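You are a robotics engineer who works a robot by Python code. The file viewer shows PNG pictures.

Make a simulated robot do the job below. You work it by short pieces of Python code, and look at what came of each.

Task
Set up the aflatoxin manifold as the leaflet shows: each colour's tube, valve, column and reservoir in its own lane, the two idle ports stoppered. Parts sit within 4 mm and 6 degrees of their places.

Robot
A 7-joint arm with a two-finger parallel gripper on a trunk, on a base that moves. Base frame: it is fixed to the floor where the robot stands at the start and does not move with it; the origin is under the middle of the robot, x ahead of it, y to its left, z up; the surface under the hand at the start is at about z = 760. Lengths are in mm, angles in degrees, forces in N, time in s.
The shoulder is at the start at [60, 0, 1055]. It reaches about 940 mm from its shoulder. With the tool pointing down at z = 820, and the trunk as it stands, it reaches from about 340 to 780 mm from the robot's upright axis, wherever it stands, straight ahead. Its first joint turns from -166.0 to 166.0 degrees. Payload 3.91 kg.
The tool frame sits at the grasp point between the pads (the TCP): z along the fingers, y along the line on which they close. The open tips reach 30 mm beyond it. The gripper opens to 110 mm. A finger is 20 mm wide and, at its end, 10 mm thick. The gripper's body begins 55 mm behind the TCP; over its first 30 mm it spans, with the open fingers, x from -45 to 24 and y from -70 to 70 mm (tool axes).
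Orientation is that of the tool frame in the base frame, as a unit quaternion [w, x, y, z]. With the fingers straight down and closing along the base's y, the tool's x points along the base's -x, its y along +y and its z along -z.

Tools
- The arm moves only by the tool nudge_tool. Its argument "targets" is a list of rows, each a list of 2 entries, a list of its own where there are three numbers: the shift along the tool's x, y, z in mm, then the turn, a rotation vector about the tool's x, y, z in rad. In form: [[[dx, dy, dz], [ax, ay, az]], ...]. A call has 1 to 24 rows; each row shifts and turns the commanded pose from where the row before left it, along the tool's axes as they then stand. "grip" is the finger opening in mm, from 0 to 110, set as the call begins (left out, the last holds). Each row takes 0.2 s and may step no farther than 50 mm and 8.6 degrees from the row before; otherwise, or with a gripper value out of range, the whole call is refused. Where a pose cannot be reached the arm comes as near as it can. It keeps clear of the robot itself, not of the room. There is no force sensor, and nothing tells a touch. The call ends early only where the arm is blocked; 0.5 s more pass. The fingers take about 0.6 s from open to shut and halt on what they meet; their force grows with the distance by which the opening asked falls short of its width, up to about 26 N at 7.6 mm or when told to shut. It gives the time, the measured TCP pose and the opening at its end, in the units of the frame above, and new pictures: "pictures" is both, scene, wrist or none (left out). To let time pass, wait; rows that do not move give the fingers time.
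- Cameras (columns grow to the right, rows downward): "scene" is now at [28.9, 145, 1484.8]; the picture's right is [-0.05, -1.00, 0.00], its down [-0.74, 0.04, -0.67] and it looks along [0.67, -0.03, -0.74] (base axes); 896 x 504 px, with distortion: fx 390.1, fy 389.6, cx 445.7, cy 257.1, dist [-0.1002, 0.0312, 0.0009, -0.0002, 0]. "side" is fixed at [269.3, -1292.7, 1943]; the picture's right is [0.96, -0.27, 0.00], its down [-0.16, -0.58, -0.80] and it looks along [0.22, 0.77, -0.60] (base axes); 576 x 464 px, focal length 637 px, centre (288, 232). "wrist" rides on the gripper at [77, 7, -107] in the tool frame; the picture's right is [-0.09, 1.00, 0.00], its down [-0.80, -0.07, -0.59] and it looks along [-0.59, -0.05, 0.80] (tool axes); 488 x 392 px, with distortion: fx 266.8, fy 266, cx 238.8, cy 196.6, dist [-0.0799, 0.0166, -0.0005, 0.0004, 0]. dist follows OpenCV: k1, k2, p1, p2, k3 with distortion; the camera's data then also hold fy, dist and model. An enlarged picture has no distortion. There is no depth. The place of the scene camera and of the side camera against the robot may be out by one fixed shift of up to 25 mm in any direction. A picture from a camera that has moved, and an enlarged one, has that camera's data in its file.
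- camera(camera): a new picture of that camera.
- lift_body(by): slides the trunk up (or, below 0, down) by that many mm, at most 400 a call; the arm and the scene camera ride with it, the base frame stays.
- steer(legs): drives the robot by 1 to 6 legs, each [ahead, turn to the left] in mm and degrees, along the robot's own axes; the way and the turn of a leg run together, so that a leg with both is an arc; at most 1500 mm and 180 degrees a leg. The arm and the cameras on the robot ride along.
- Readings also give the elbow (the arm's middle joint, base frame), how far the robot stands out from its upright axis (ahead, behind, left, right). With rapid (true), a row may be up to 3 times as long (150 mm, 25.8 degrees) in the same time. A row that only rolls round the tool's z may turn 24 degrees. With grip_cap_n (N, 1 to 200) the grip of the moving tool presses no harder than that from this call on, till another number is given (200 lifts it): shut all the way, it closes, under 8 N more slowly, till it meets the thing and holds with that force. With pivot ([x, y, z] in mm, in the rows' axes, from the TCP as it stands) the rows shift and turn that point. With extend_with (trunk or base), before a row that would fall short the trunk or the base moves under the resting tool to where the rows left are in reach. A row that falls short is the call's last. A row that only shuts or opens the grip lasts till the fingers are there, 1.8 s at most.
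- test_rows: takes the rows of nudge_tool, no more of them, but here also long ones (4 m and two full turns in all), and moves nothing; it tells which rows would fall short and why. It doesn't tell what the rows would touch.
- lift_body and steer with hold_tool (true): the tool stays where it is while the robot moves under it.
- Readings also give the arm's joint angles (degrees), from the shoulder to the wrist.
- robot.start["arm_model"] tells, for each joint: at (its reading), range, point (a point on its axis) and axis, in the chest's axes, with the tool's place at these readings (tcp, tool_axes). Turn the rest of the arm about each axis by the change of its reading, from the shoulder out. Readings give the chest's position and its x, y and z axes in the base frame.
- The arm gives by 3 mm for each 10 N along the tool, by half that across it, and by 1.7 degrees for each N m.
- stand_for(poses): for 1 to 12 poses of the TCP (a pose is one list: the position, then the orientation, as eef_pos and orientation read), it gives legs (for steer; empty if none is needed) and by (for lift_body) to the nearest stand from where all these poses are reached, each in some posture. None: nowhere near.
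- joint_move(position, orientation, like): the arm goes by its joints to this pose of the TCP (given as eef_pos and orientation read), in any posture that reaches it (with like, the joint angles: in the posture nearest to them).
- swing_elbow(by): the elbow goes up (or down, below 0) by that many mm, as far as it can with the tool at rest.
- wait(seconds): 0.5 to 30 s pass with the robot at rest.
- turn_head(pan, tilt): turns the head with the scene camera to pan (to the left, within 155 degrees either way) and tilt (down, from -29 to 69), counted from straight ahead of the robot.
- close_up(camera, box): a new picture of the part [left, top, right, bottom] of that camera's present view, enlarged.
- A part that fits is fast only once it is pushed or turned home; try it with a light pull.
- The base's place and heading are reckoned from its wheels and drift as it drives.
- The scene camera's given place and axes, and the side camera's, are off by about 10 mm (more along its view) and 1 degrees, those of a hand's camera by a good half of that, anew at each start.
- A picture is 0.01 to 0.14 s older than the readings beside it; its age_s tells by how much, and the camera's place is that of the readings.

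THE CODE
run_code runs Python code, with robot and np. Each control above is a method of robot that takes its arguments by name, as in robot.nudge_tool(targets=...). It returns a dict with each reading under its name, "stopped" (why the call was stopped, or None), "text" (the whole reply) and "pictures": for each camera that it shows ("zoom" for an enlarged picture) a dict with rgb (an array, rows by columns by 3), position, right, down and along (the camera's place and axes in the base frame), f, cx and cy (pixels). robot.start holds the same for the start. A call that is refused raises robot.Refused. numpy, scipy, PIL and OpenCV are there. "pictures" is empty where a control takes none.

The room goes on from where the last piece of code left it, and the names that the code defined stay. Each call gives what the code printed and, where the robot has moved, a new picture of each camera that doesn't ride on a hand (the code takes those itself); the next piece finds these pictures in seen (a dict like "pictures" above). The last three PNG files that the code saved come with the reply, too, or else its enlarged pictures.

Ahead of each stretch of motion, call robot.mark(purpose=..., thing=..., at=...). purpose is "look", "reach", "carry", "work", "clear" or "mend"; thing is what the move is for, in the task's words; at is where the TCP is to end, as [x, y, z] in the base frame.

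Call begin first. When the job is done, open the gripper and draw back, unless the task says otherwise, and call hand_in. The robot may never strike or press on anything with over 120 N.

Request:
begin()

```text
The code runs in /workdir/runs/start0.
time: 0.0
eef_pos: [434.6, 125.0, 1126.9]
orientation: [0.0, 0.0, 1.0, 0.0]
grip_width: 109.9
joint angles: [-27.3, 3.1, -9.2, 109.7, 0.5, 67.3, 17.9]
elbow: [112.9, 20.0, 1430.4]
trunk travel left (down, up): [-500.0, 110.0]
robot x, y, heading: [-1.4, 1.9, -0.2]
stands out: [485.0, 250.0, 258.0, 258.0]
chest position: [-0.2, 0.2, 1055.5]
chest axes: [[1.0, 0.0, 0.0], [0.0, 1.0, -0.0001], [0.0, 0.0001, 1.0]]
head pan, tilt: [-2.8, 48.1]
at 0 s; pictures: scene, side
```

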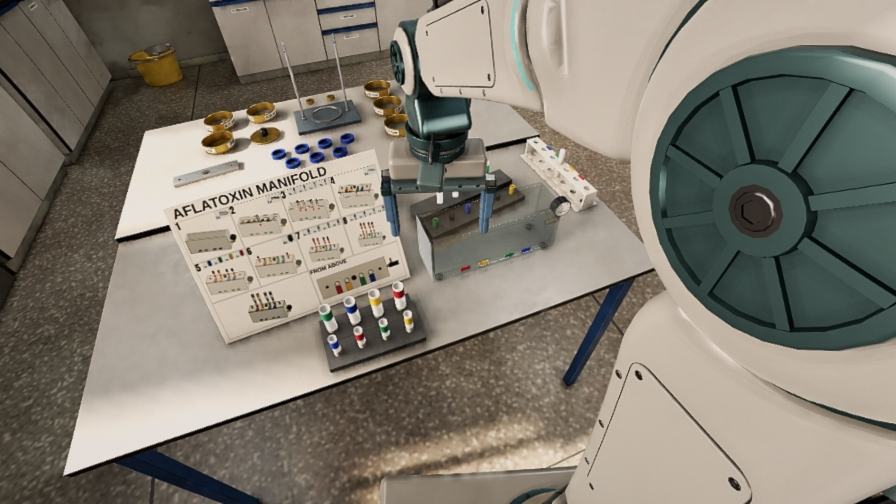

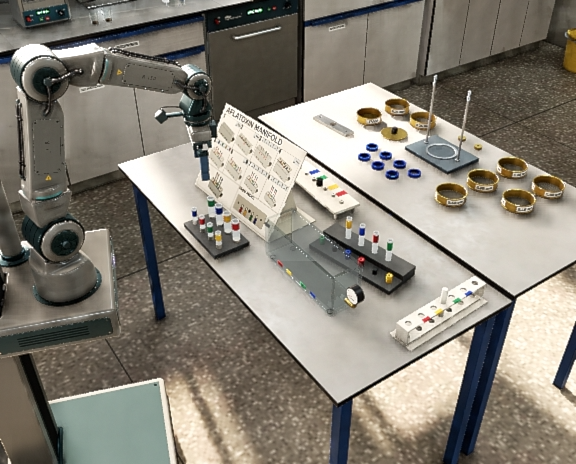

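```python
from PIL import Image
print(robot.start.keys())
print(robot.start['arm_model'])
for k,v in robot.start['pictures'].items():
    print(k,{a:b for a,b in v.items() if a!='rgb'})
r=robot.close_up(camera='scene',box=[160,140,420,350])
Image.fromarray(r['pictures']['zoom']['rgb']).save('a.png')
print(r['text'])
print({a:b for a,b in r['pictures']['zoom'].items() if a!='rgb'}, r['pictures']['zoom']['rgb'].shape)
```

```text
dict_keys(['stopped', 'text', 'time', 'eef_pos', 'orientation', 'grip_width', 'joint angles', 'elbow', 'trunk travel left (down, up)', 'robot x, y, heading', 'stands out', 'chest position', 'chest axes', 'head pan, tilt', 'pictures', 'arm_model'])
{'at': [-27.28, 3.07, -9.15, 109.7, 0.53, 67.27, 17.94], 'range': [[-164.0, 164.0], [-84.0, 118.0], [-147.0, 147.0], [2.0, 147.0], [-164.0, 164.0], [-115.0, 115.0], [-172.0, 172.0]], 'point': [[60.0, -0.1, -159.9], [60.0, -0.1, 0.1], [65.4, 2.7, 113.9], [113.9, 20.9, 377.5], [226.0, 57.6, 369.1], [434.9, 125.2, 277.1], [434.8, 125.2, 207.1]], 'axis': [[0.0, 0.0001, -1.0], [-0.4584, 0.8888, 0.0001], [0.0476, 0.0245, 0.9986], [-0.3114, 0.9502, -0.0084], [0.8775, 0.2841, -0.3864], [-0.308, 0.9514, 0.0001], [0.0, 0.0001, -1.0]], 'slides': [False, False, False, False, False, False, False], 'tcp': [434.8, 125.2, 72.1], 'tool_axes': [[-1.0, 0.0, 0.0], [0.0, 1.0, 0.0001], [0.0, 0.0001, -1.0]]}
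scene {'position': array([  28.9,  145. , 1484.8]), 'right': array([-4.910e-02, -9.988e-01,  1.000e-04]), 'down': array([-0.7434,  0.0365, -0.6679]), 'along': array([ 0.6671, -0.0329, -0.7443]), 'f': 390.1, 'cx': 445.7, 'cy': 257.1, 'fy': 389.6, 'dist': array([-0.1002,  0.0312,  0.0009, -0.0002,  0.    ]), 'model': 'radial', 'age_s': 0.115}
wrist {'position': array([ 359.2,  132.4, 1234.3]), 'right': array([ 8.810e-02,  9.961e-01, -3.000e-04]), 'down': array([ 0.8001, -0.0706,  0.5956]), 'along': array([ 0.5933, -0.0527, -0.8033]), 'f': 266.8, 'cx': 238.8, 'cy': 196.6, 'fy': 266.0, 'dist': array([-0.0799,  0.0166, -0.0005,  0.0004,  0.    ]), 'model': 'radial', 'age_s': 0.126}
side {'position': array([  269.3, -1292.7,  1943. ]), 'right': array([ 0.9621, -0.2727,  0.    ]), 'down': array([-0.1637, -0.5777, -0.7996]), 'along': array([ 0.218 ,  0.7693, -0.6005]), 'f': 637.4, 'cx': 288.0, 'cy': 232.0, 'age_s': 0.105}
2.27 times; it has an f, cx and cy of its own
{'position': array([  28.9,  145. , 1484.8]), 'right': array([-4.910e-02, -9.988e-01,  1.000e-04]), 'down': array([-0.7434,  0.0365, -0.6679]), 'along': array([ 0.6671, -0.0329, -0.7443]), 'f': 887.4, 'cx': 821.1, 'cy': 282.8, 'age_s': 0.115} (506, 896, 3)
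at 0 s; pictures: a.png
```

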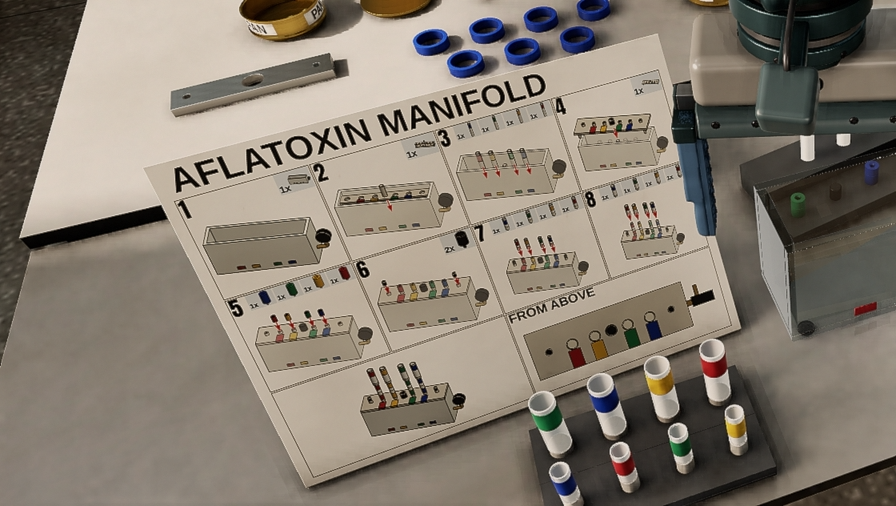

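```python
def zoom(cam,box,fn):
    r=robot.close_up(camera=cam,box=box)
    z=r['pictures']['zoom']
    Image.fromarray(z['rgb']).save(fn)
    return z
zoom('scene',[165,180,315,265],'a.png')
zoom('scene',[270,160,420,245],'b.png')
zoom('scene',[185,230,335,335],'c.png')
```

```text
at 0 s; pictures: a.png, b.png, c.png
```

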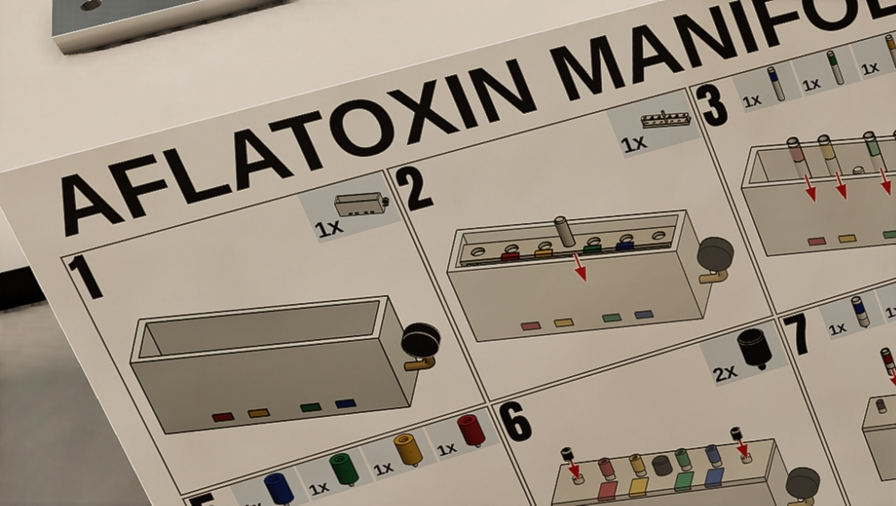

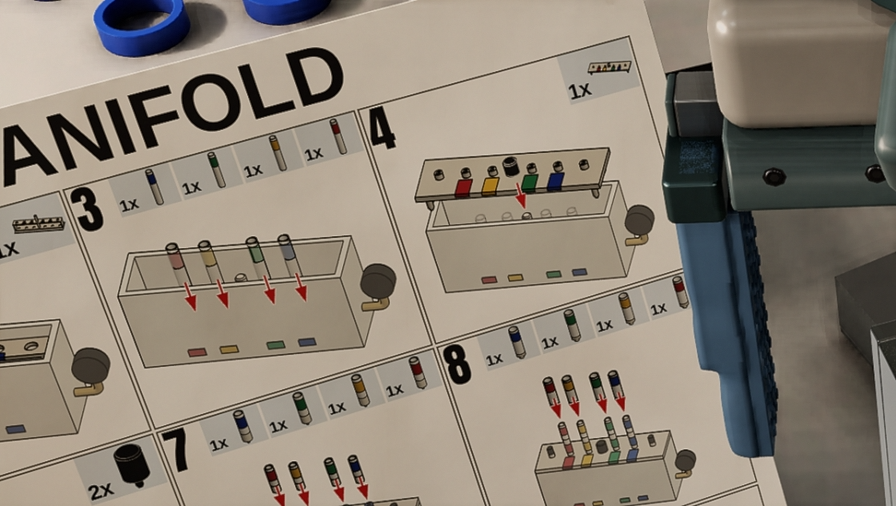

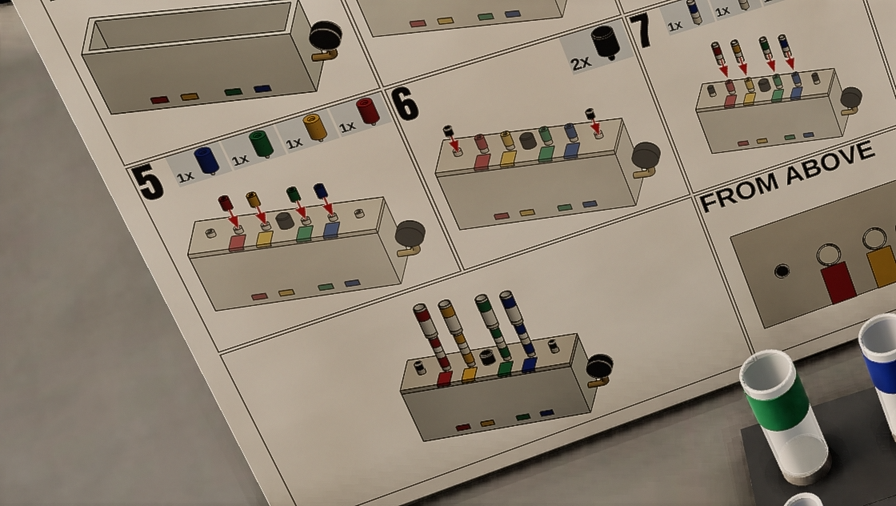

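```python
zoom('scene',[280,215,430,305],'a.png')
zoom('side',[170,150,400,330],'b.png')
zoom('side',[300,200,500,360],'c.png')
```

```text
at 0 s; pictures: a.png, b.png, c.png
```

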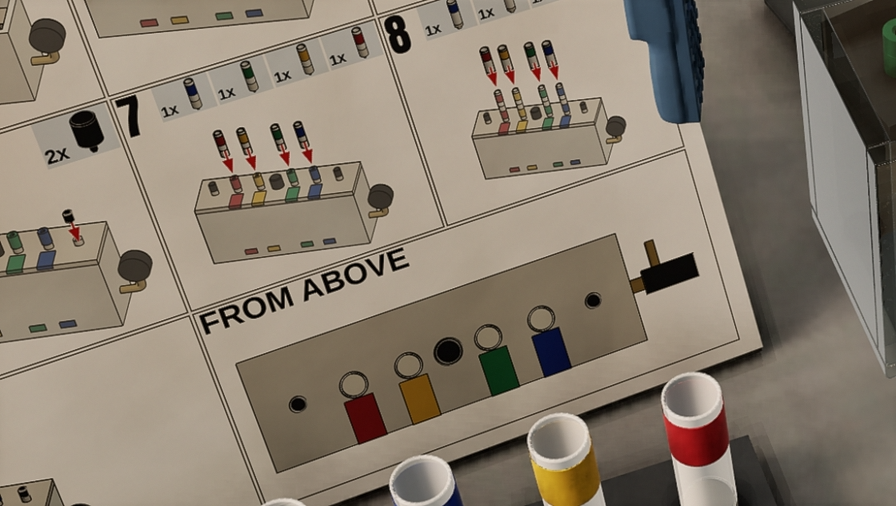

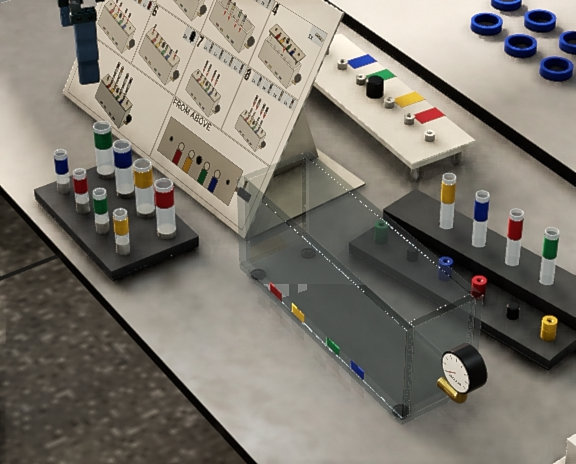

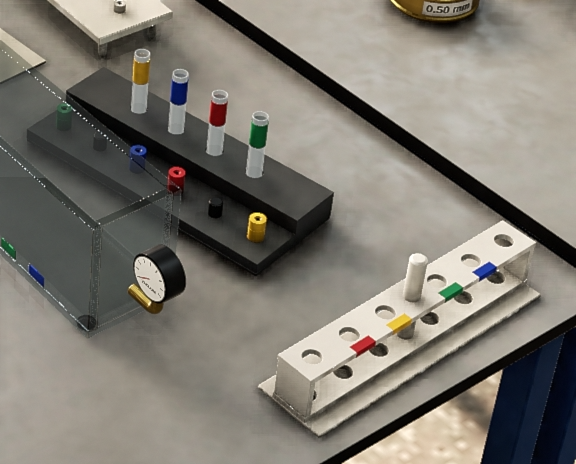

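```python
r=robot.camera(camera='wrist')
Image.fromarray(r['pictures']['wrist']['rgb']).resize((976,784),Image.LANCZOS).save('a.png')
zoom('scene',[400,130,620,290],'b.png')
zoom('side',[280,150,376,230],'c.png')
```

```text
at 0 s; pictures: a.png, b.png, c.png
```

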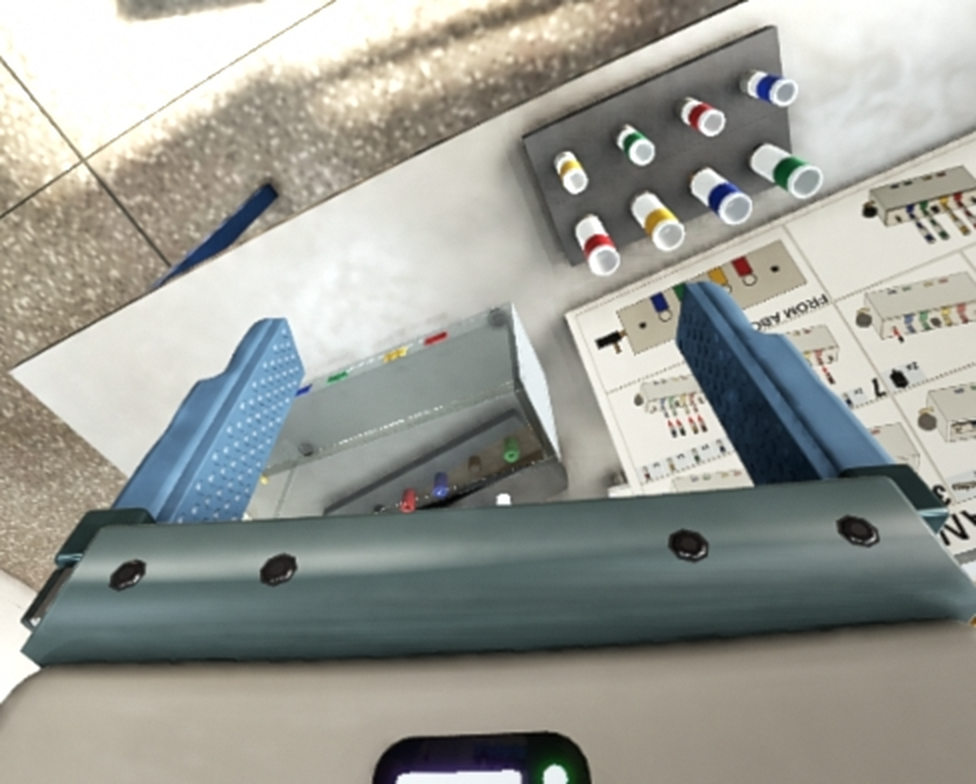

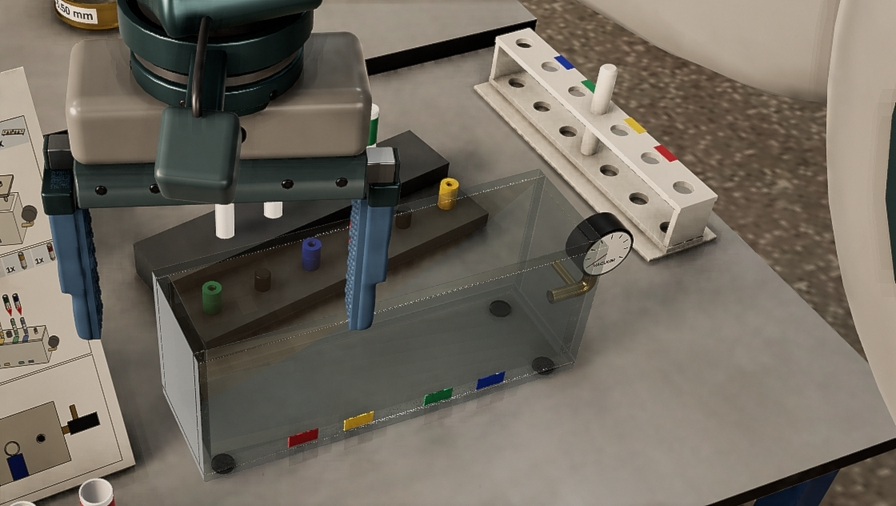

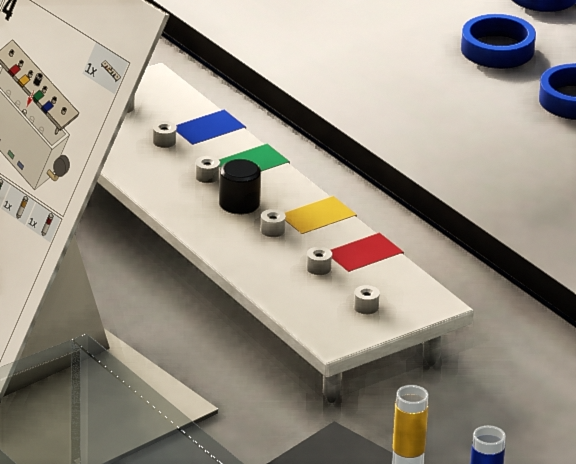

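```python
import cv2, pickle
from scipy.spatial.transform import Rotation as Rot
from scipy.optimize import least_squares
np.set_printoptions(precision=2,suppress=True,linewidth=160)
PICS={}
STATE={'r':robot.start}
def q2R(q): return Rot.from_quat([q[1],q[2],q[3],q[0]]).as_matrix()
def R2q(R):
    q=Rot.from_matrix(R).as_quat(); return [q[3],q[0],q[1],q[2]]
def keep(name,p,cam):
    p=dict(p); p['cam']=cam
    s=STATE['r']
    p['tcp']=np.array(s['eef_pos'],float); p['Rt']=q2R(s['orientation'])
    p['head']=tuple(s['head pan, tilt']); p['chest']=np.array(s['chest position']); p['base']=np.array(s['robot x, y, heading'])
    PICS[name]=p; return p
def Z(name,cam,box,save=True):
    r=robot.close_up(camera=cam,box=[float(b) for b in box])
    p=keep(name,r['pictures']['zoom'],cam)
    if save: Image.fromarray(p['rgb']).save(name+'.png')
    return p
def Rc(p):
    R=np.array([p['right'],p['down'],p['along']]).T
    u,s,vt=np.linalg.svd(R); return u@vt
def undist(p,uv):
    uv=np.array(uv,float).reshape(-1,2)
    K=np.array([[p['f'],0,p['cx']],[0,p.get('fy',p['f']),p['cy']],[0,0,1]])
    d=p.get('dist',None)
    if d is None: return (uv-[p['cx'],p['cy']])/[K[0,0],K[1,1]]
    return cv2.undistortPointsIter(uv.reshape(-1,1,2),K,np.array(d,float),None,None,(3,50,1e-9)).reshape(-1,2)
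def ray0(p,uv):
    n=undist(p,uv)[0]; d=Rc(p)@np.array([n[0],n[1],1]); return np.array(p['position'],float),d/np.linalg.norm(d)
def tri0(*obs):
    A=np.zeros((3,3));b=np.zeros(3);rs=[]
    for n,uv in obs:
        o,d=ray0(PICS[n],uv);M=np.eye(3)-np.outer(d,d);A+=M;b+=M@o;rs.append((o,M))
    X=np.linalg.solve(A,b);return X,[round(float(np.linalg.norm(M@(X-o))),1) for o,M in rs]
def onz0(n,uv,z):
    o,d=ray0(PICS[n],uv);return o+d*(z-o[2])/d[2]
for k in ['scene','side','wrist']: keep('s0_'+k,robot.start['pictures'][k],k)
Z('sc_rack','scene',[490,130,640,215])
Z('sd_rack','side',[388,272,496,358])
Z('sc_tank','scene',[405,175,585,290])
```

```text
at 0 s; pictures: sc_rack.png, sd_rack.png, sc_tank.png
```

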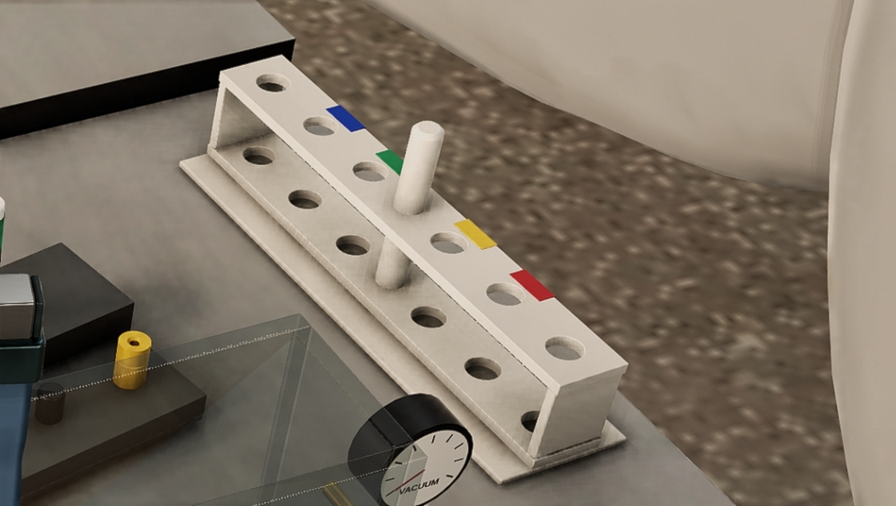

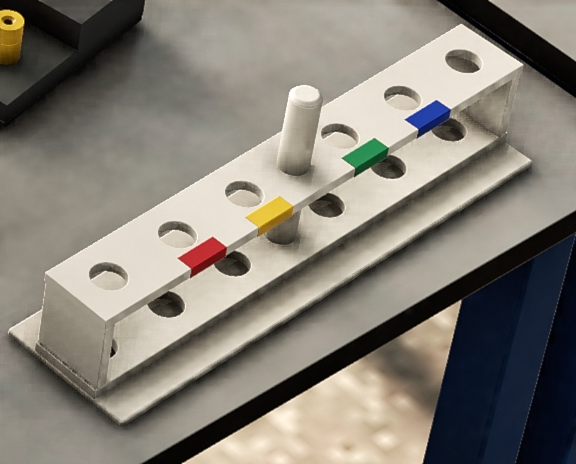

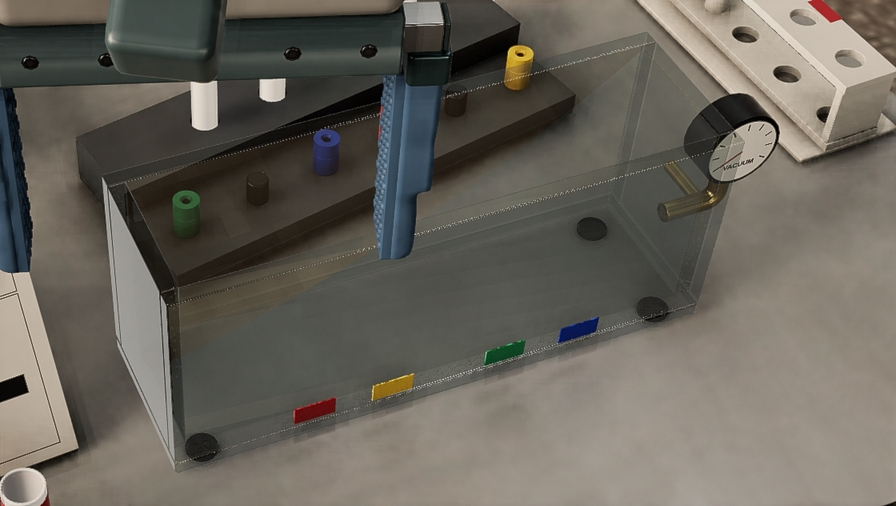

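```python
Z('sd_tank','side',[255,200,395,320])
Z('sd_tubes','side',[305,210,420,302])
Z('sd_cols','side',[172,188,268,265])
```

```text
at 0 s; pictures: sd_tank.png, sd_tubes.png, sd_cols.png
```

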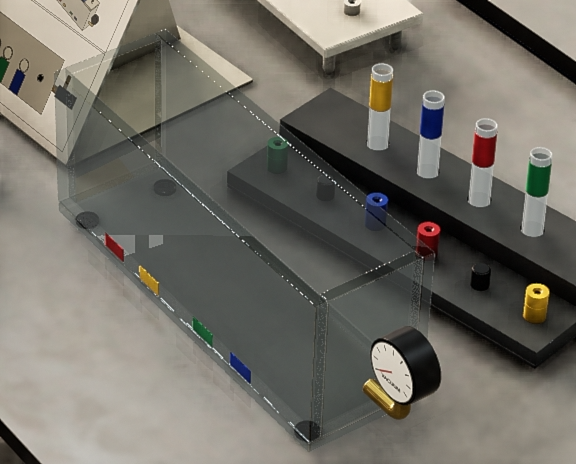

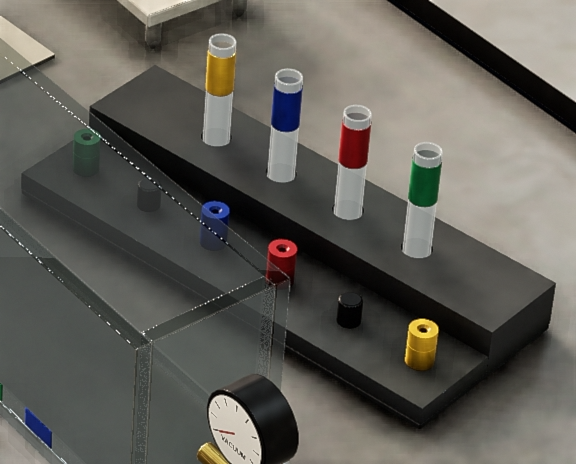

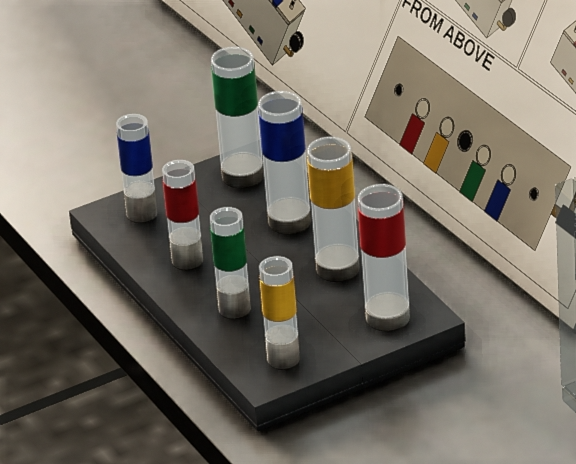

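```python
Z('sc_cols','scene',[295,275,450,375])
Z('sd_lid','side',[280,150,376,230])
Z('sd_leaf','side',[180,90,370,250])
```

```text
at 0 s; pictures: sc_cols.png, sd_lid.png, sd_leaf.png
```

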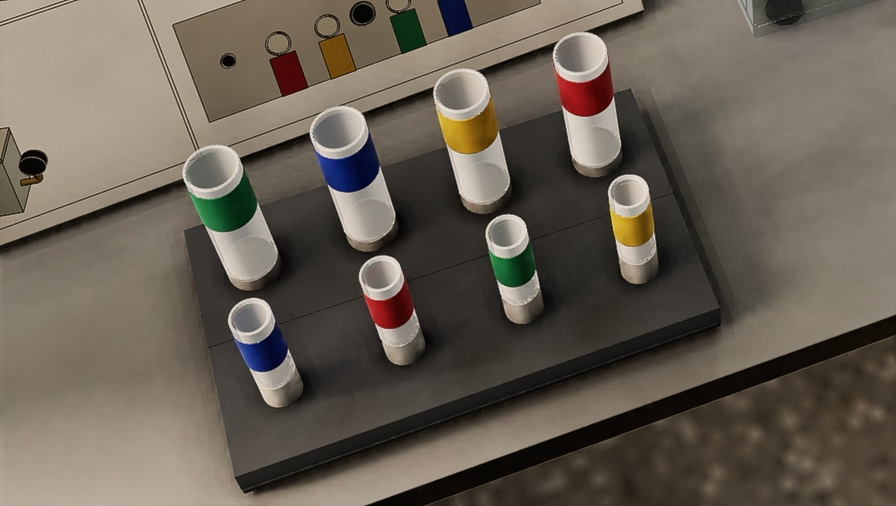

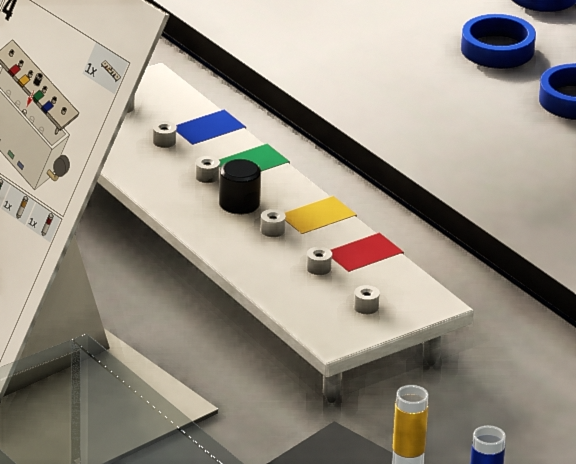

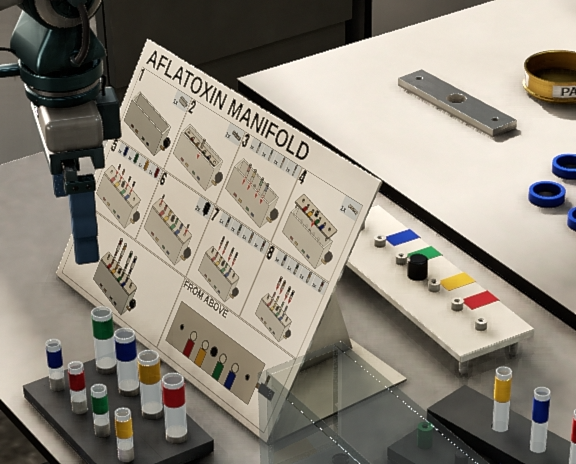

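```python
OBS={}
def add(pic,**kw):
    for k,v in kw.items(): OBS.setdefault(k,{})[pic]=v
add('sc_rack',rk_top=(428,129),rk_h0=(565,348),rk_h1=(504,294),rk_h2=(448,243),rk_h3=(370,171),rk_h4=(320,126),rk_h5=(273,83),
    rk_cA=(627.5,364),rk_cB=(556,389),rk_cC=(219,71),rk_cD=(282,54),rk_bB=(501,482),rk_bA=(626,437),v_y=(134,341))
add('sd_rack',rk_top=(305,95),rk_h0=(109,274),rk_h1=(177,233),rk_h2=(244,193),rk_h3=(340,135),rk_h4=(402,97),rk_h5=(463,61),
    rk_cA=(107,319),rk_cB=(45,273),rk_cC=(464,24),rk_cD=(523,64),rk_bB=(8,331),rk_bA=(121,422))
add('sc_tank',tk_fl=(163,293),tk_bl=(103,179),tk_br=(650,32),tk_fl0=(176,471),tk_fr0=(696,309),v_g=(186,199),v_b=(327,137),v_y=(520,53),s_1=(258,179),
    tk_r=(315,410),tk_y=(393,387),tk_g=(505,352),tk_b=(579,329))
add('sd_tank',tk_bl=(163,28),tk_br=(435,254),tk_fr0=(310,449),tk_fl0=(59,211),tk_fl=(55,75),tk_r=(115,247),tk_y=(149,280),tk_g=(203,332),tk_b=(240,367))
add('sd_tubes',v_g=(87,137),v_b=(215.5,209),v_y=(423,328),s_1=(149,185),v_r=(283,247),s_2=(350,299),t_y=(222,42),t_b=(288.5,77),t_r=(357,114),t_g=(428,151))
add('sc_cols',r_g=(213,169),r_b=(339,131),r_y=(462,92),r_r=(580,55),c_b=(250,316),c_r=(380,274),c_g=(507,232),c_y=(629,192),cs_fl=(237,478),cs_fr=(720,309),cs_br=(631,89))
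add('sd_cols',r_g=(233,59),r_b=(281,104),r_y=(330,151),r_r=(380,198),c_b=(133,123),c_r=(179,169),c_g=(227,217),c_y=(276,266),cs_fl=(69,210),cs_fr=(256,407),cs_br=(466,323))
add('s0_scene',lf_tl=(164,209),lf_tr=(375,150),lf_bl=(225,344),lf_br=(411,276))
add('sd_leaf',lf_tl=(148,39),lf_tr=(382,180),lf_bl=(56,275),lf_br=(268,441))
for k,v in OBS.items():
    if len(v)>1:
        X,e=tri0(*v.items()); print(k,X,e)
for k,uv,z in [('knob',(240,171),810),('p_r',(319,255),795),('p_b',(164,129),795),('p_e',(367,293),795),('c1',(325,363),785),('c2',(473,312),785),('c3',(160,62),785)]:
    print(k,onz0('sd_lid',uv,z))
```

```text
rk_top [ 981.75 -243.62  862.38] [4.1, 4.1]
rk_h0 [ 863.92 -290.28  817.35] [1.5, 1.5]
rk_h1 [ 907.18 -272.82  816.87] [2.4, 2.4]
rk_h2 [ 950.27 -256.06  816.76] [2.9, 2.9]
rk_h3 [1014.1  -231.14  817.12] [3.8, 3.8]
rk_h4 [1056.93 -214.04  817.16] [4.3, 4.3]
rk_h5 [1099.91 -197.43  817.03] [4.9, 4.9]
rk_cA [ 850.74 -316.79  817.32] [1.2, 1.2]
rk_cB [ 837.18 -278.8   814.18] [1.4, 1.4]
rk_cC [1115.75 -170.5   815.53] [5.0, 5.0]
rk_cD [1127.26 -208.16  818.  ] [5.2, 5.2]
rk_bB [ 830.39 -263.48  762.25] [1.2, 1.2]
rk_bA [ 856.81 -333.7   765.34] [1.7, 1.7]
v_y [902.43 -88.39 798.97] [1.9, 1.9, 3.8]
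tk_fl [611.22 148.12 881.58] [4.5, 4.5]
tk_bl [701.16 179.27 882.49] [0.9, 0.9]
tk_br [ 799.18 -134.39  891.62] [2.2, 2.2]
tk_fl0 [608.31 146.59 749.39] [0.2, 0.2]
tk_fr0 [ 705.07 -164.76  762.48] [0.4, 0.4]
v_g [781.3  133.91 790.92] [2.1, 2.1]
v_b [829.55  44.25 794.68] [2.3, 2.3]
s_1 [804.99  88.75 783.75] [2.2, 2.2]
tk_r [631.54  68.31 770.37] [0.6, 0.6]
tk_y [644.95  23.37 771.99] [0.7, 0.7]
tk_g [666.11 -43.22 773.77] [0.3, 0.3]
tk_b [679.45 -87.88 776.33] [0.2, 0.2]
r_g [488.58 370.51 829.43] [1.4, 1.4]
r_b [504.45 320.89 830.65] [1.6, 1.6]
r_y [520.22 270.77 832.55] [1.2, 1.2]
r_r [535.56 221.45 834.81] [1.1, 1.1]
c_b [430.66 351.05 811.96] [2.4, 2.4]
c_r [446.27 301.08 813.9 ] [2.5, 2.5]
c_g [462.1  250.84 816.01] [2.4, 2.4]
c_y [477.58 201.27 818.16] [2.3, 2.3]
cs_fl [392.3  363.65 753.86] [4.0, 4.0]
cs_fr [456.13 166.54 760.32] [3.6, 3.6]
cs_br [572.49 205.73 760.39] [1.4, 1.4]
lf_tl [ 611.58  668.76 1002.27] [3.8, 3.8]
lf_tr [ 769.87  261.77 1012.9 ] [2.8, 2.8]
lf_bl [470.26 616.54 729.47] [0.4, 0.4]
lf_br [628.92 199.74 752.14] [0.6, 0.6]
knob [861.45 409.84 810.  ]
p_r [884.54 336.32 795.  ]
p_b [840.52 488.79 795.  ]
p_e [897.64 293.06 795.  ]
c1 [858.26 249.08 785.  ]
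c2 [953.31 273.14 785.  ]
c3 [866.2  579.66 785.  ]
at 0 s; pictures: none, as the robot has not moved
```

```python
Z('w0_cols','wrist',[255,5,420,140])
Z('w0_tank','wrist',[125,140,295,265])
Z('sd_robot','side',[0,20,280,464])
```

```text
at 0 s; pictures: w0_cols.png, w0_tank.png, sd_robot.png
```

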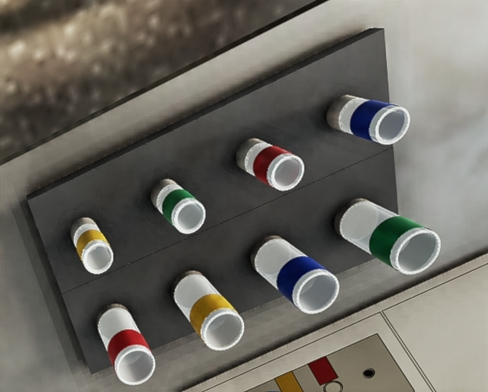

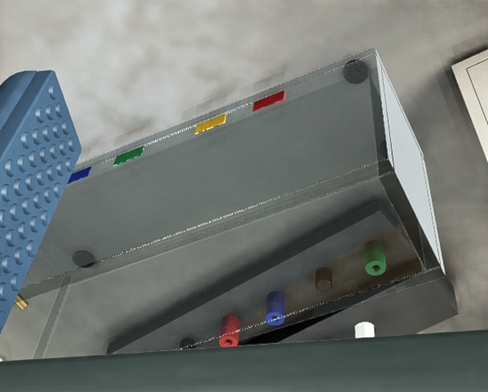

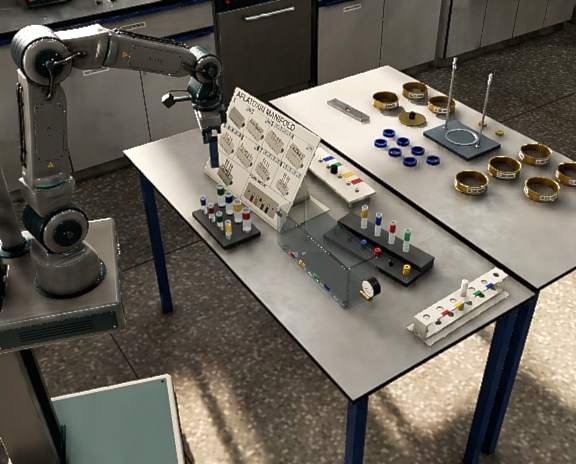

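```python
Z('sc_grip','scene',[365,160,514,244])
Z('sd_grip','side',[150,105,246,182])
Z('w0_full','wrist',[0,0,488,392])
```

```text
at 0 s; pictures: sc_grip.png, sd_grip.png, w0_full.png
```

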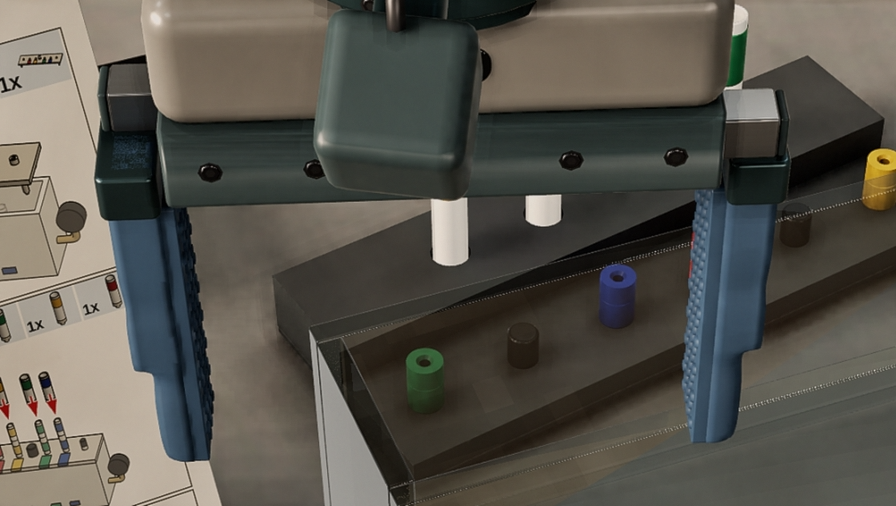

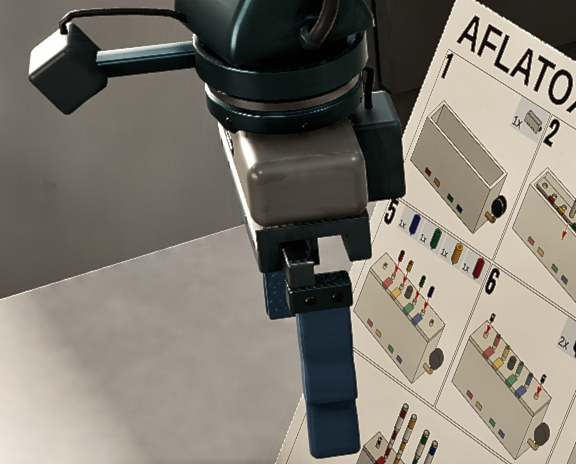

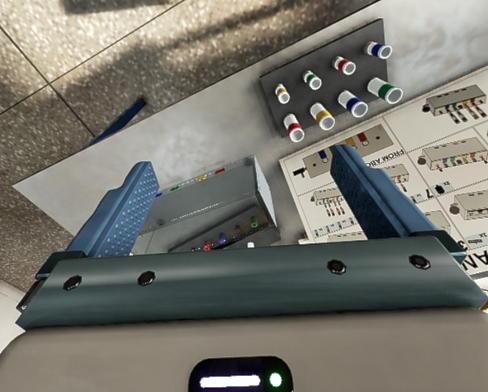

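```python
add('w0_cols',c_y=(97.5,259),c_g=(188.5,216),c_r=(286,173),c_b=(391,125.5),r_r=(135,366),r_y=(222.5,329),r_b=(316,292),r_g=(416,251.5),cs_fl=(383,28),cs_fr=(26,197),cs_br=(91,374))
add('w0_tank',tk_r=(269,100.5),tk_y=(210.5,123.5),tk_g=(129,155),v_g=(375.5,267.5),v_b=(274,318),s_1=(323.5,284),v_r=(228,342),tk_fl0=(374,48),tk_bl=(445,274),tk_fl=(392,164))
add('s0_wrist',lf_br=(282.5,156),tb_fr=(5,186))
add('s0_scene',tb_fr=(655,266),tb_fl=(64,474),base_fl=(382,478))
add('s0_side',tb_fr=(339,403),tb_fl=(118,165),base_fl=(162,379))
# gripper points (tool frame, unknown but symmetric)
GOBS={}
def gadd(pic,**kw):
    for k,v in kw.items(): GOBS.setdefault(k,{})[pic]=v
gadd('sc_grip',sP2=(210,172),sM1=(571,160),sM2=(677,157))
gadd('w0_full',sP2=(420.5,261.5),sP1=(338,267),sM1=(147,277.5),sM2=(72.5,282.5))
for p in PICS.values(): p['stand']=0
STAND=[0]
_keep=keep
def keep(name,p,cam):
    p=_keep(name,p,cam); p['stand']=STAND[0]; return p
CAL={'w':np.zeros(6),'sc':np.zeros(6),'sd':np.zeros(6),'sh':np.zeros(3)}
def campose(p,C=None):
    C=C or CAL
    R=Rc(p);o=np.array(p['position'],float)
    k={'wrist':'w','scene':'sc','side':'sd'}[p['cam']]
    o=o+R@C[k][:3]
    if k!='w': o=o+C['sh']
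    R=R@Rot.from_rotvec(np.radians(C[k][3:])).as_matrix()
    key='st%d'%p['stand']
    if k!='sd' and key in C:
        s=C[key];Rz=Rot.from_euler('z',s[2],degrees=True).as_matrix();c=np.array([*p['chest'][:2],0])
        o=Rz@(o-c)+c+[s[0],s[1],0];R=Rz@R
    return o,R
def proj(p,X,C=None):
    o,R=campose(p,C);Xc=(np.array(X,float).reshape(-1,3)-o)@R
    n=Xc[:,:2]/Xc[:,2:]
    d=p.get('dist',None)
    if d is not None:
        x,y=n.T;r2=x*x+y*y;k=1+d[0]*r2+d[1]*r2**2
        n=np.c_[x*k+2*d[2]*x*y+d[3]*(r2+2*x*x),y*k+d[2]*(r2+2*y*y)+2*d[3]*x*y]
    return n*[p['f'],p.get('fy',p['f'])]+[p['cx'],p['cy']]
def ray(n,uv):
    p=PICS[n];m=undist(p,uv)[0];o,R=campose(p);d=R@np.array([m[0],m[1],1]);return o,d/np.linalg.norm(d)
def tri(*obs):
    A=np.zeros((3,3));b=np.zeros(3);rs=[]
    for n,uv in obs:
        o,d=ray(n,uv);M=np.eye(3)-np.outer(d,d);A+=M;b+=M@o;rs.append((o,M))
    X=np.linalg.solve(A,b);return X,[round(float(np.linalg.norm(M@(X-o))),1) for o,M in rs]
def onz(n,uv,z):
    o,d=ray(n,uv);return o+d*(z-o[2])/d[2]
for n in ['s0_wrist','w0_full']:
    p=PICS[n];print(p['Rt'].T@(p['position']-p['tcp']),(p['Rt'].T@Rc(p)).round(4),p['f'],p['cx'],p['cy'])
p=PICS['sc_grip']
tips=lambda p,w:[p['tcp']+p['Rt']@np.array(v) for v in [(10,w/2,30),(-10,w/2,30),(10,-w/2,30),(-10,-w/2,30),(10,-w/2-10,30),(-10,-w/2-10,30)]]
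for n in ['sc_grip','sd_grip','w0_full']: print(n,proj(PICS[n],tips(p,110)))
```

```text
[  75.4    7.4 -107.4] [[-0.09 -0.8  -0.59]
 [ 1.   -0.07 -0.05]
 [ 0.   -0.6   0.8 ]] 266.8 238.8 196.6
[  75.4    7.4 -107.4] [[-0.09 -0.8  -0.59]
 [ 1.   -0.07 -0.05]
 [ 0.   -0.6   0.8 ]] 242.7 238.8 196.0
sc_grip [[256.81 441.6 ]
 [258.18 384.02]
 [716.47 425.79]
 [707.04 368.94]
 [757.96 424.36]
 [747.56 367.58]]
sd_grip [[252.26 307.  ]
 [297.58 300.72]
 [293.75 435.57]
 [341.36 428.61]
 [297.74 447.94]
 [345.57 440.91]]
w0_full [[326.86 141.61]
 [322.97 170.18]
 [149.09 156.04]
 [158.17 182.56]
 [133.59 157.3 ]
 [143.76 183.64]]
at 0 s; pictures: none, as the robot has not moved
```

```python
Z('w0_fM','wrist',[90,145,172,211])
Z('w0_fP','wrist',[320,130,402,196])
Z('w0_scrM','wrist',[55,240,165,310],False)
Z('w0_scrP','wrist',[325,230,435,300],False)
Image.fromarray(np.hstack([PICS['w0_scrM']['rgb'],PICS['w0_scrP']['rgb']])).save('scr.png')
for n in ['w0_fM','w0_fP']: print(n,proj(PICS[n],tips(p,110)))
```

```text
w0_fM [[1419.35  -35.14]
 [1395.03  143.32]
 [ 308.95   55.  ]
 [ 365.67  220.65]
 [ 212.18   62.85]
 [ 275.68  227.41]]
w0_fP [[   84.17    55.34]
 [   60.13   231.76]
 [-1013.55   144.44]
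 [ -957.48   308.21]
 [-1109.22   152.21]
 [-1046.44   314.89]]
at 0 s; pictures: w0_fM.png, w0_fP.png, scr.png
```

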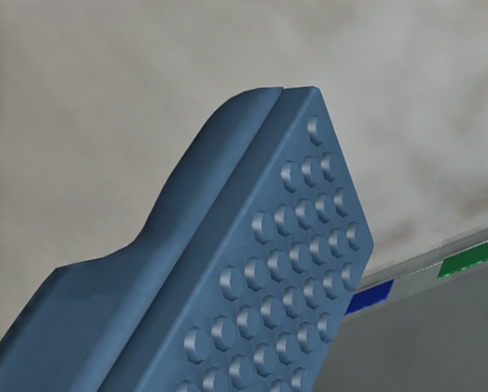

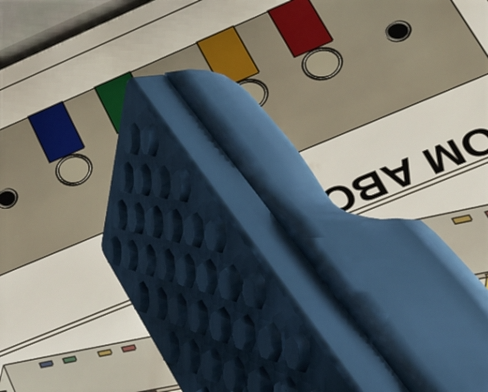

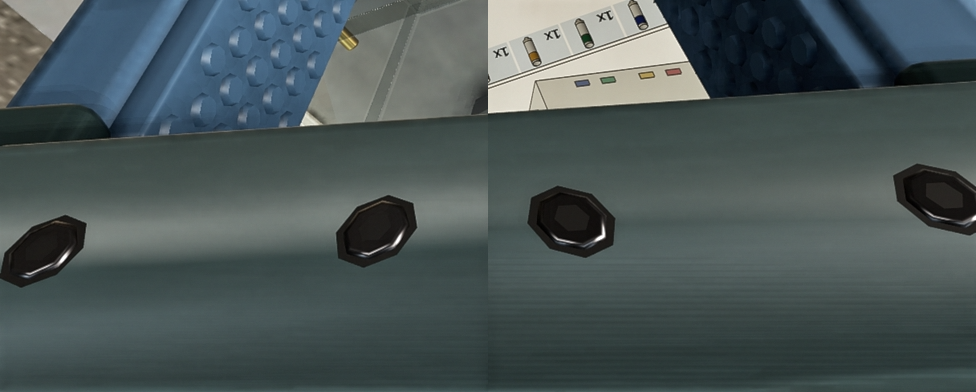

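```python
GOBS.clear()
gadd('w0_fM',pMa=(317,87),pMb=(374,247))
gadd('w0_fP',pPa=(130,76),pPb=(102,248))
gadd('w0_scrM',sM2=(44,251.5),sM1=(376,231))
gadd('w0_scrP',sP1=(572-488,221.5))
gadd('w0_full',sP2=(420.5,261.5))
gadd('sc_grip',sP2=(210,172),sM1=(571,160),sM2=(677,157),pPa=(207,461),pMa=(693,443))
gadd('sd_grip',oMa=(311,459),oMb=(360,452))
for p in PICS.values(): p.setdefault('gw',109.9)
def gpt(k,g,w):
    s=1 if k[1]=='P' else -1
    if k[0]=='p': return np.array([g[0]*(1 if k[2]=='a' else -1),s*(w/2+g[1]),g[2]])
    if k[0]=='o': return np.array([10*(1 if k[2]=='a' else -1),s*(w/2+8),30])
    return np.array([g[3],s*(g[4] if k[2]=='1' else g[5]),g[6]])
G0=np.array([9.5,0.7,30,24,38,57,-66.]);GS=np.array([1,0.7,0.7,1.5,10,10,10])
ZG=[['rk_h%d'%i for i in range(6)]+['rk_cA','rk_cB','rk_cC','rk_cD'],['c_y','c_g','c_r','c_b'],['r_y','r_g','r_r','r_b'],['v_y','v_g','v_b','v_r'],['tk_r','tk_y','tk_g','tk_b'],['cs_fl','cs_fr','cs_br'],['lf_tl','lf_tr'],['lf_bl','lf_br'],['tb_fr','tb_fl'],['tk_fl','tk_bl','tk_br'],['tk_fl0','tk_fr0'],['t_y','t_b','t_r','t_g'],['s_1','s_2']]
PTS={};GP=[G0.copy()]
SIG={}
def bundle(verbose=True,extra=None):
    names=[k for k,v in OBS.items() if len(v)>1]
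    stands=sorted({PICS[n]['stand'] for v in OBS.values() for n in v}-{STAND[0]})
    X0=np.array([PTS[k] if k in PTS else tri(*OBS[k].items())[0] for k in names])
    idx={k:i for i,k in enumerate(names)}
    pics=sorted({n for k in names for n in OBS[k]})
    per={n:([idx[k] for k in names if n in OBS[k]],np.array([OBS[k][n] for k in names if n in OBS[k]],float),np.array([SIG.get(k,1.) for k in names if n in OBS[k]])) for n in pics}
    ns=len(stands)
    def unpack(x):
        C={'w':x[:6],'sc':x[6:12],'sd':x[12:18],'sh':x[18:21]}
        for i,s in enumerate(stands): C['st%d'%s]=x[28+3*i:31+3*i]
        return C,x[21:28],x[28+3*ns:].reshape(-1,3)
    pri=np.r_[[4]*3,[.5]*3,7,7,12,[.8]*3,7,7,12,[.8]*3,[12]*3]
    def f(x,rep=False):
        C,g,X=unpack(x);r=[x[:21]/pri,(g-G0)/GS]
        for s in stands: r.append(C['st%d'%s]/[10,10,1])
        for n,(ii,uv,sg) in per.items():
            p=PICS[n];e=proj(p,X[ii],C)-uv
            dist=np.linalg.norm(X[ii]-p['position'],axis=1)
            s=np.sqrt(1.2**2+(0.35*p['f']/dist)**2)*sg
            r.append((e/s[:,None]).ravel())
            if rep: print(n,{names[i]:tuple(ee.round(0)) for i,ee,ss in zip(ii,e,s) if np.linalg.norm(ee)>2*ss},'rms %.1f'%np.sqrt((e**2).mean()))
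        for k,v in GOBS.items():
            for n,uv in v.items():
                p=PICS[n];e=proj(p,p['tcp']+p['Rt']@gpt(k,g,p['gw']),C)[0]-uv
                r.append(e/(2.5 if p['cam']=='wrist' else 4))
                if rep: print('  g',k,n,e.round(1))
        for grp in ZG:
            z=np.array([X[idx[k],2] for k in grp if k in idx])
            if len(z)>1: r.append((z-z.mean())/0.3)
        if extra: r.append(extra({k:X[i] for k,i in idx.items()}))
        return np.concatenate(r)
    x0=np.r_[CAL['w'],CAL['sc'],CAL['sd'],CAL['sh'],GP[0],np.concatenate([CAL.get('st%d'%s,np.zeros(3)) for s in stands]) if ns else [],X0.ravel()]
    s=least_squares(f,x0,loss='soft_l1',f_scale=2.,max_nfev=40)
    C,g,X=unpack(s.x);CAL.clear();CAL.update(C);GP[0]=g
    for k,i in idx.items(): PTS[k]=X[i]
    if verbose:
        f(s.x,True);print(CAL,g,'cost',s.cost)
        cov=np.linalg.inv(s.jac.T@s.jac);print('sd',np.sqrt(np.diag(cov))[:28])
bundle()
for k,v in PTS.items(): print(k,v)
```

```text
s0_scene {'tb_fr': (np.float64(5.0), np.float64(-1.0)), 'base_fl': (np.float64(1.0), np.float64(5.0))} rms 2.1
s0_side {'base_fl': (np.float64(21.0), np.float64(-1.0))} rms 8.8
s0_wrist {'tb_fr': (np.float64(2.0), np.float64(-1.0))} rms 1.4
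sc_cols {} rms 0.5
sc_rack {} rms 0.6
sc_tank {'tk_fl': (np.float64(-0.0), np.float64(6.0))} rms 1.2
sd_cols {} rms 0.6
sd_leaf {} rms 0.6
sd_rack {} rms 0.6
sd_tank {'tk_fl': (np.float64(5.0), np.float64(-6.0))} rms 2.0
sd_tubes {} rms 0.3
w0_cols {} rms 0.6
w0_tank {} rms 0.4
  g pMa w0_fM [ 0.1 -0.7]
  g pMa sc_grip [-0.4  0.5]
  g pMb w0_fM [-0.1 -0.5]
  g pPa w0_fP [-0.7  0.5]
  g pPa sc_grip [1.8 0.6]
  g pPb w0_fP [0.7 0.3]
  g sM2 w0_scrM [-0.3  0.3]
  g sM2 sc_grip [-0.5  0. ]
  g sM1 w0_scrM [0.3 0.4]
  g sM1 sc_grip [0.7 0.6]
  g sP1 w0_scrP [ 0.2 -0.6]
  g sP2 w0_full [-0.7  0.2]
  g sP2 sc_grip [0.5 1.1]
  g oMa sd_grip [ 3.1 -1.8]
  g oMb sd_grip [ 1.6 -1.7]
{'w': array([-2.87, -4.02,  1.6 , -0.56,  0.05,  0.43]), 'sc': array([ 3.28, -4.65, 11.06, -0.65, -0.6 ,  0.1 ]), 'sd': array([-2.62,  0.53, -1.38,  0.34, -0.5 , -0.11]), 'sh': array([  8.53, -11.11,   0.76])} [  9.74   1.15  29.69  23.33  25.23  45.97 -64.87] cost 88.09840586576145
sd [ 0.23  0.63  1.35  0.15  0.1   0.09  5.96  5.33  7.18  0.14  0.11  0.11  5.78  5.43 10.46  0.13  0.17  0.13  6.17  6.    6.47  0.16  0.47  0.68  0.8   0.37
  0.65  1.18]
rk_top [ 978.21 -237.79  860.39]
rk_h0 [ 861.7  -284.11  815.22]
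rk_h1 [ 904.32 -266.72  815.14]
rk_h2 [ 946.92 -250.04  815.1 ]
rk_h3 [1010.29 -225.17  815.13]
rk_h4 [1052.72 -208.13  815.12]
rk_h5 [1095.21 -191.61  815.09]
rk_cA [ 848.85 -310.36  815.14]
rk_cB [ 833.79 -273.04  814.83]
rk_cC [1109.86 -165.21  814.94]
rk_cD [1123.03 -202.01  815.14]
rk_bB [ 827.25 -257.79  762.31]
rk_bA [ 854.96 -327.03  763.31]
v_y [894.9  -85.68 801.8 ]
tk_fl [603.29 143.34 894.65]
tk_bl [690.32 172.82 894.61]
tk_br [ 793.64 -131.24  894.56]
tk_fl0 [598.77 141.04 765.42]
tk_fr0 [ 701.12 -161.25  765.6 ]
v_g [770.68 130.45 801.82]
v_b [820.53  43.75 801.88]
s_1 [795.12  87.07 792.62]
tk_r [623.59  65.72 781.93]
tk_y [637.86  22.1  781.95]
tk_g [659.7  -42.47 781.9 ]
tk_b [674.23 -86.11 782.02]
v_r [845.64   0.66 801.88]
r_g [477.62 353.42 851.67]
r_b [493.79 306.16 851.6 ]
r_y [509.96 258.72 851.6 ]
r_r [526.34 211.8  851.65]
c_b [421.11 333.97 835.32]
c_r [437.29 286.63 835.31]
c_g [453.43 239.13 835.34]
c_y [469.89 191.98 835.36]
cs_fl [384.24 347.27 777.42]
cs_fr [448.69 158.69 777.4 ]
cs_br [562.89 197.77 777.32]
lf_tl [ 593.23  635.46 1025.63]
lf_tr [ 756.85  251.42 1025.58]
lf_bl [454.96 582.91 764.72]
lf_br [619.15 194.87 764.78]
tb_fr [ 632.22 -424.08  754.87]
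tb_fl [208.44 805.64 754.88]
base_fl [312.12 334.36  88.38]
at 0 s; pictures: none, as the robot has not moved
```

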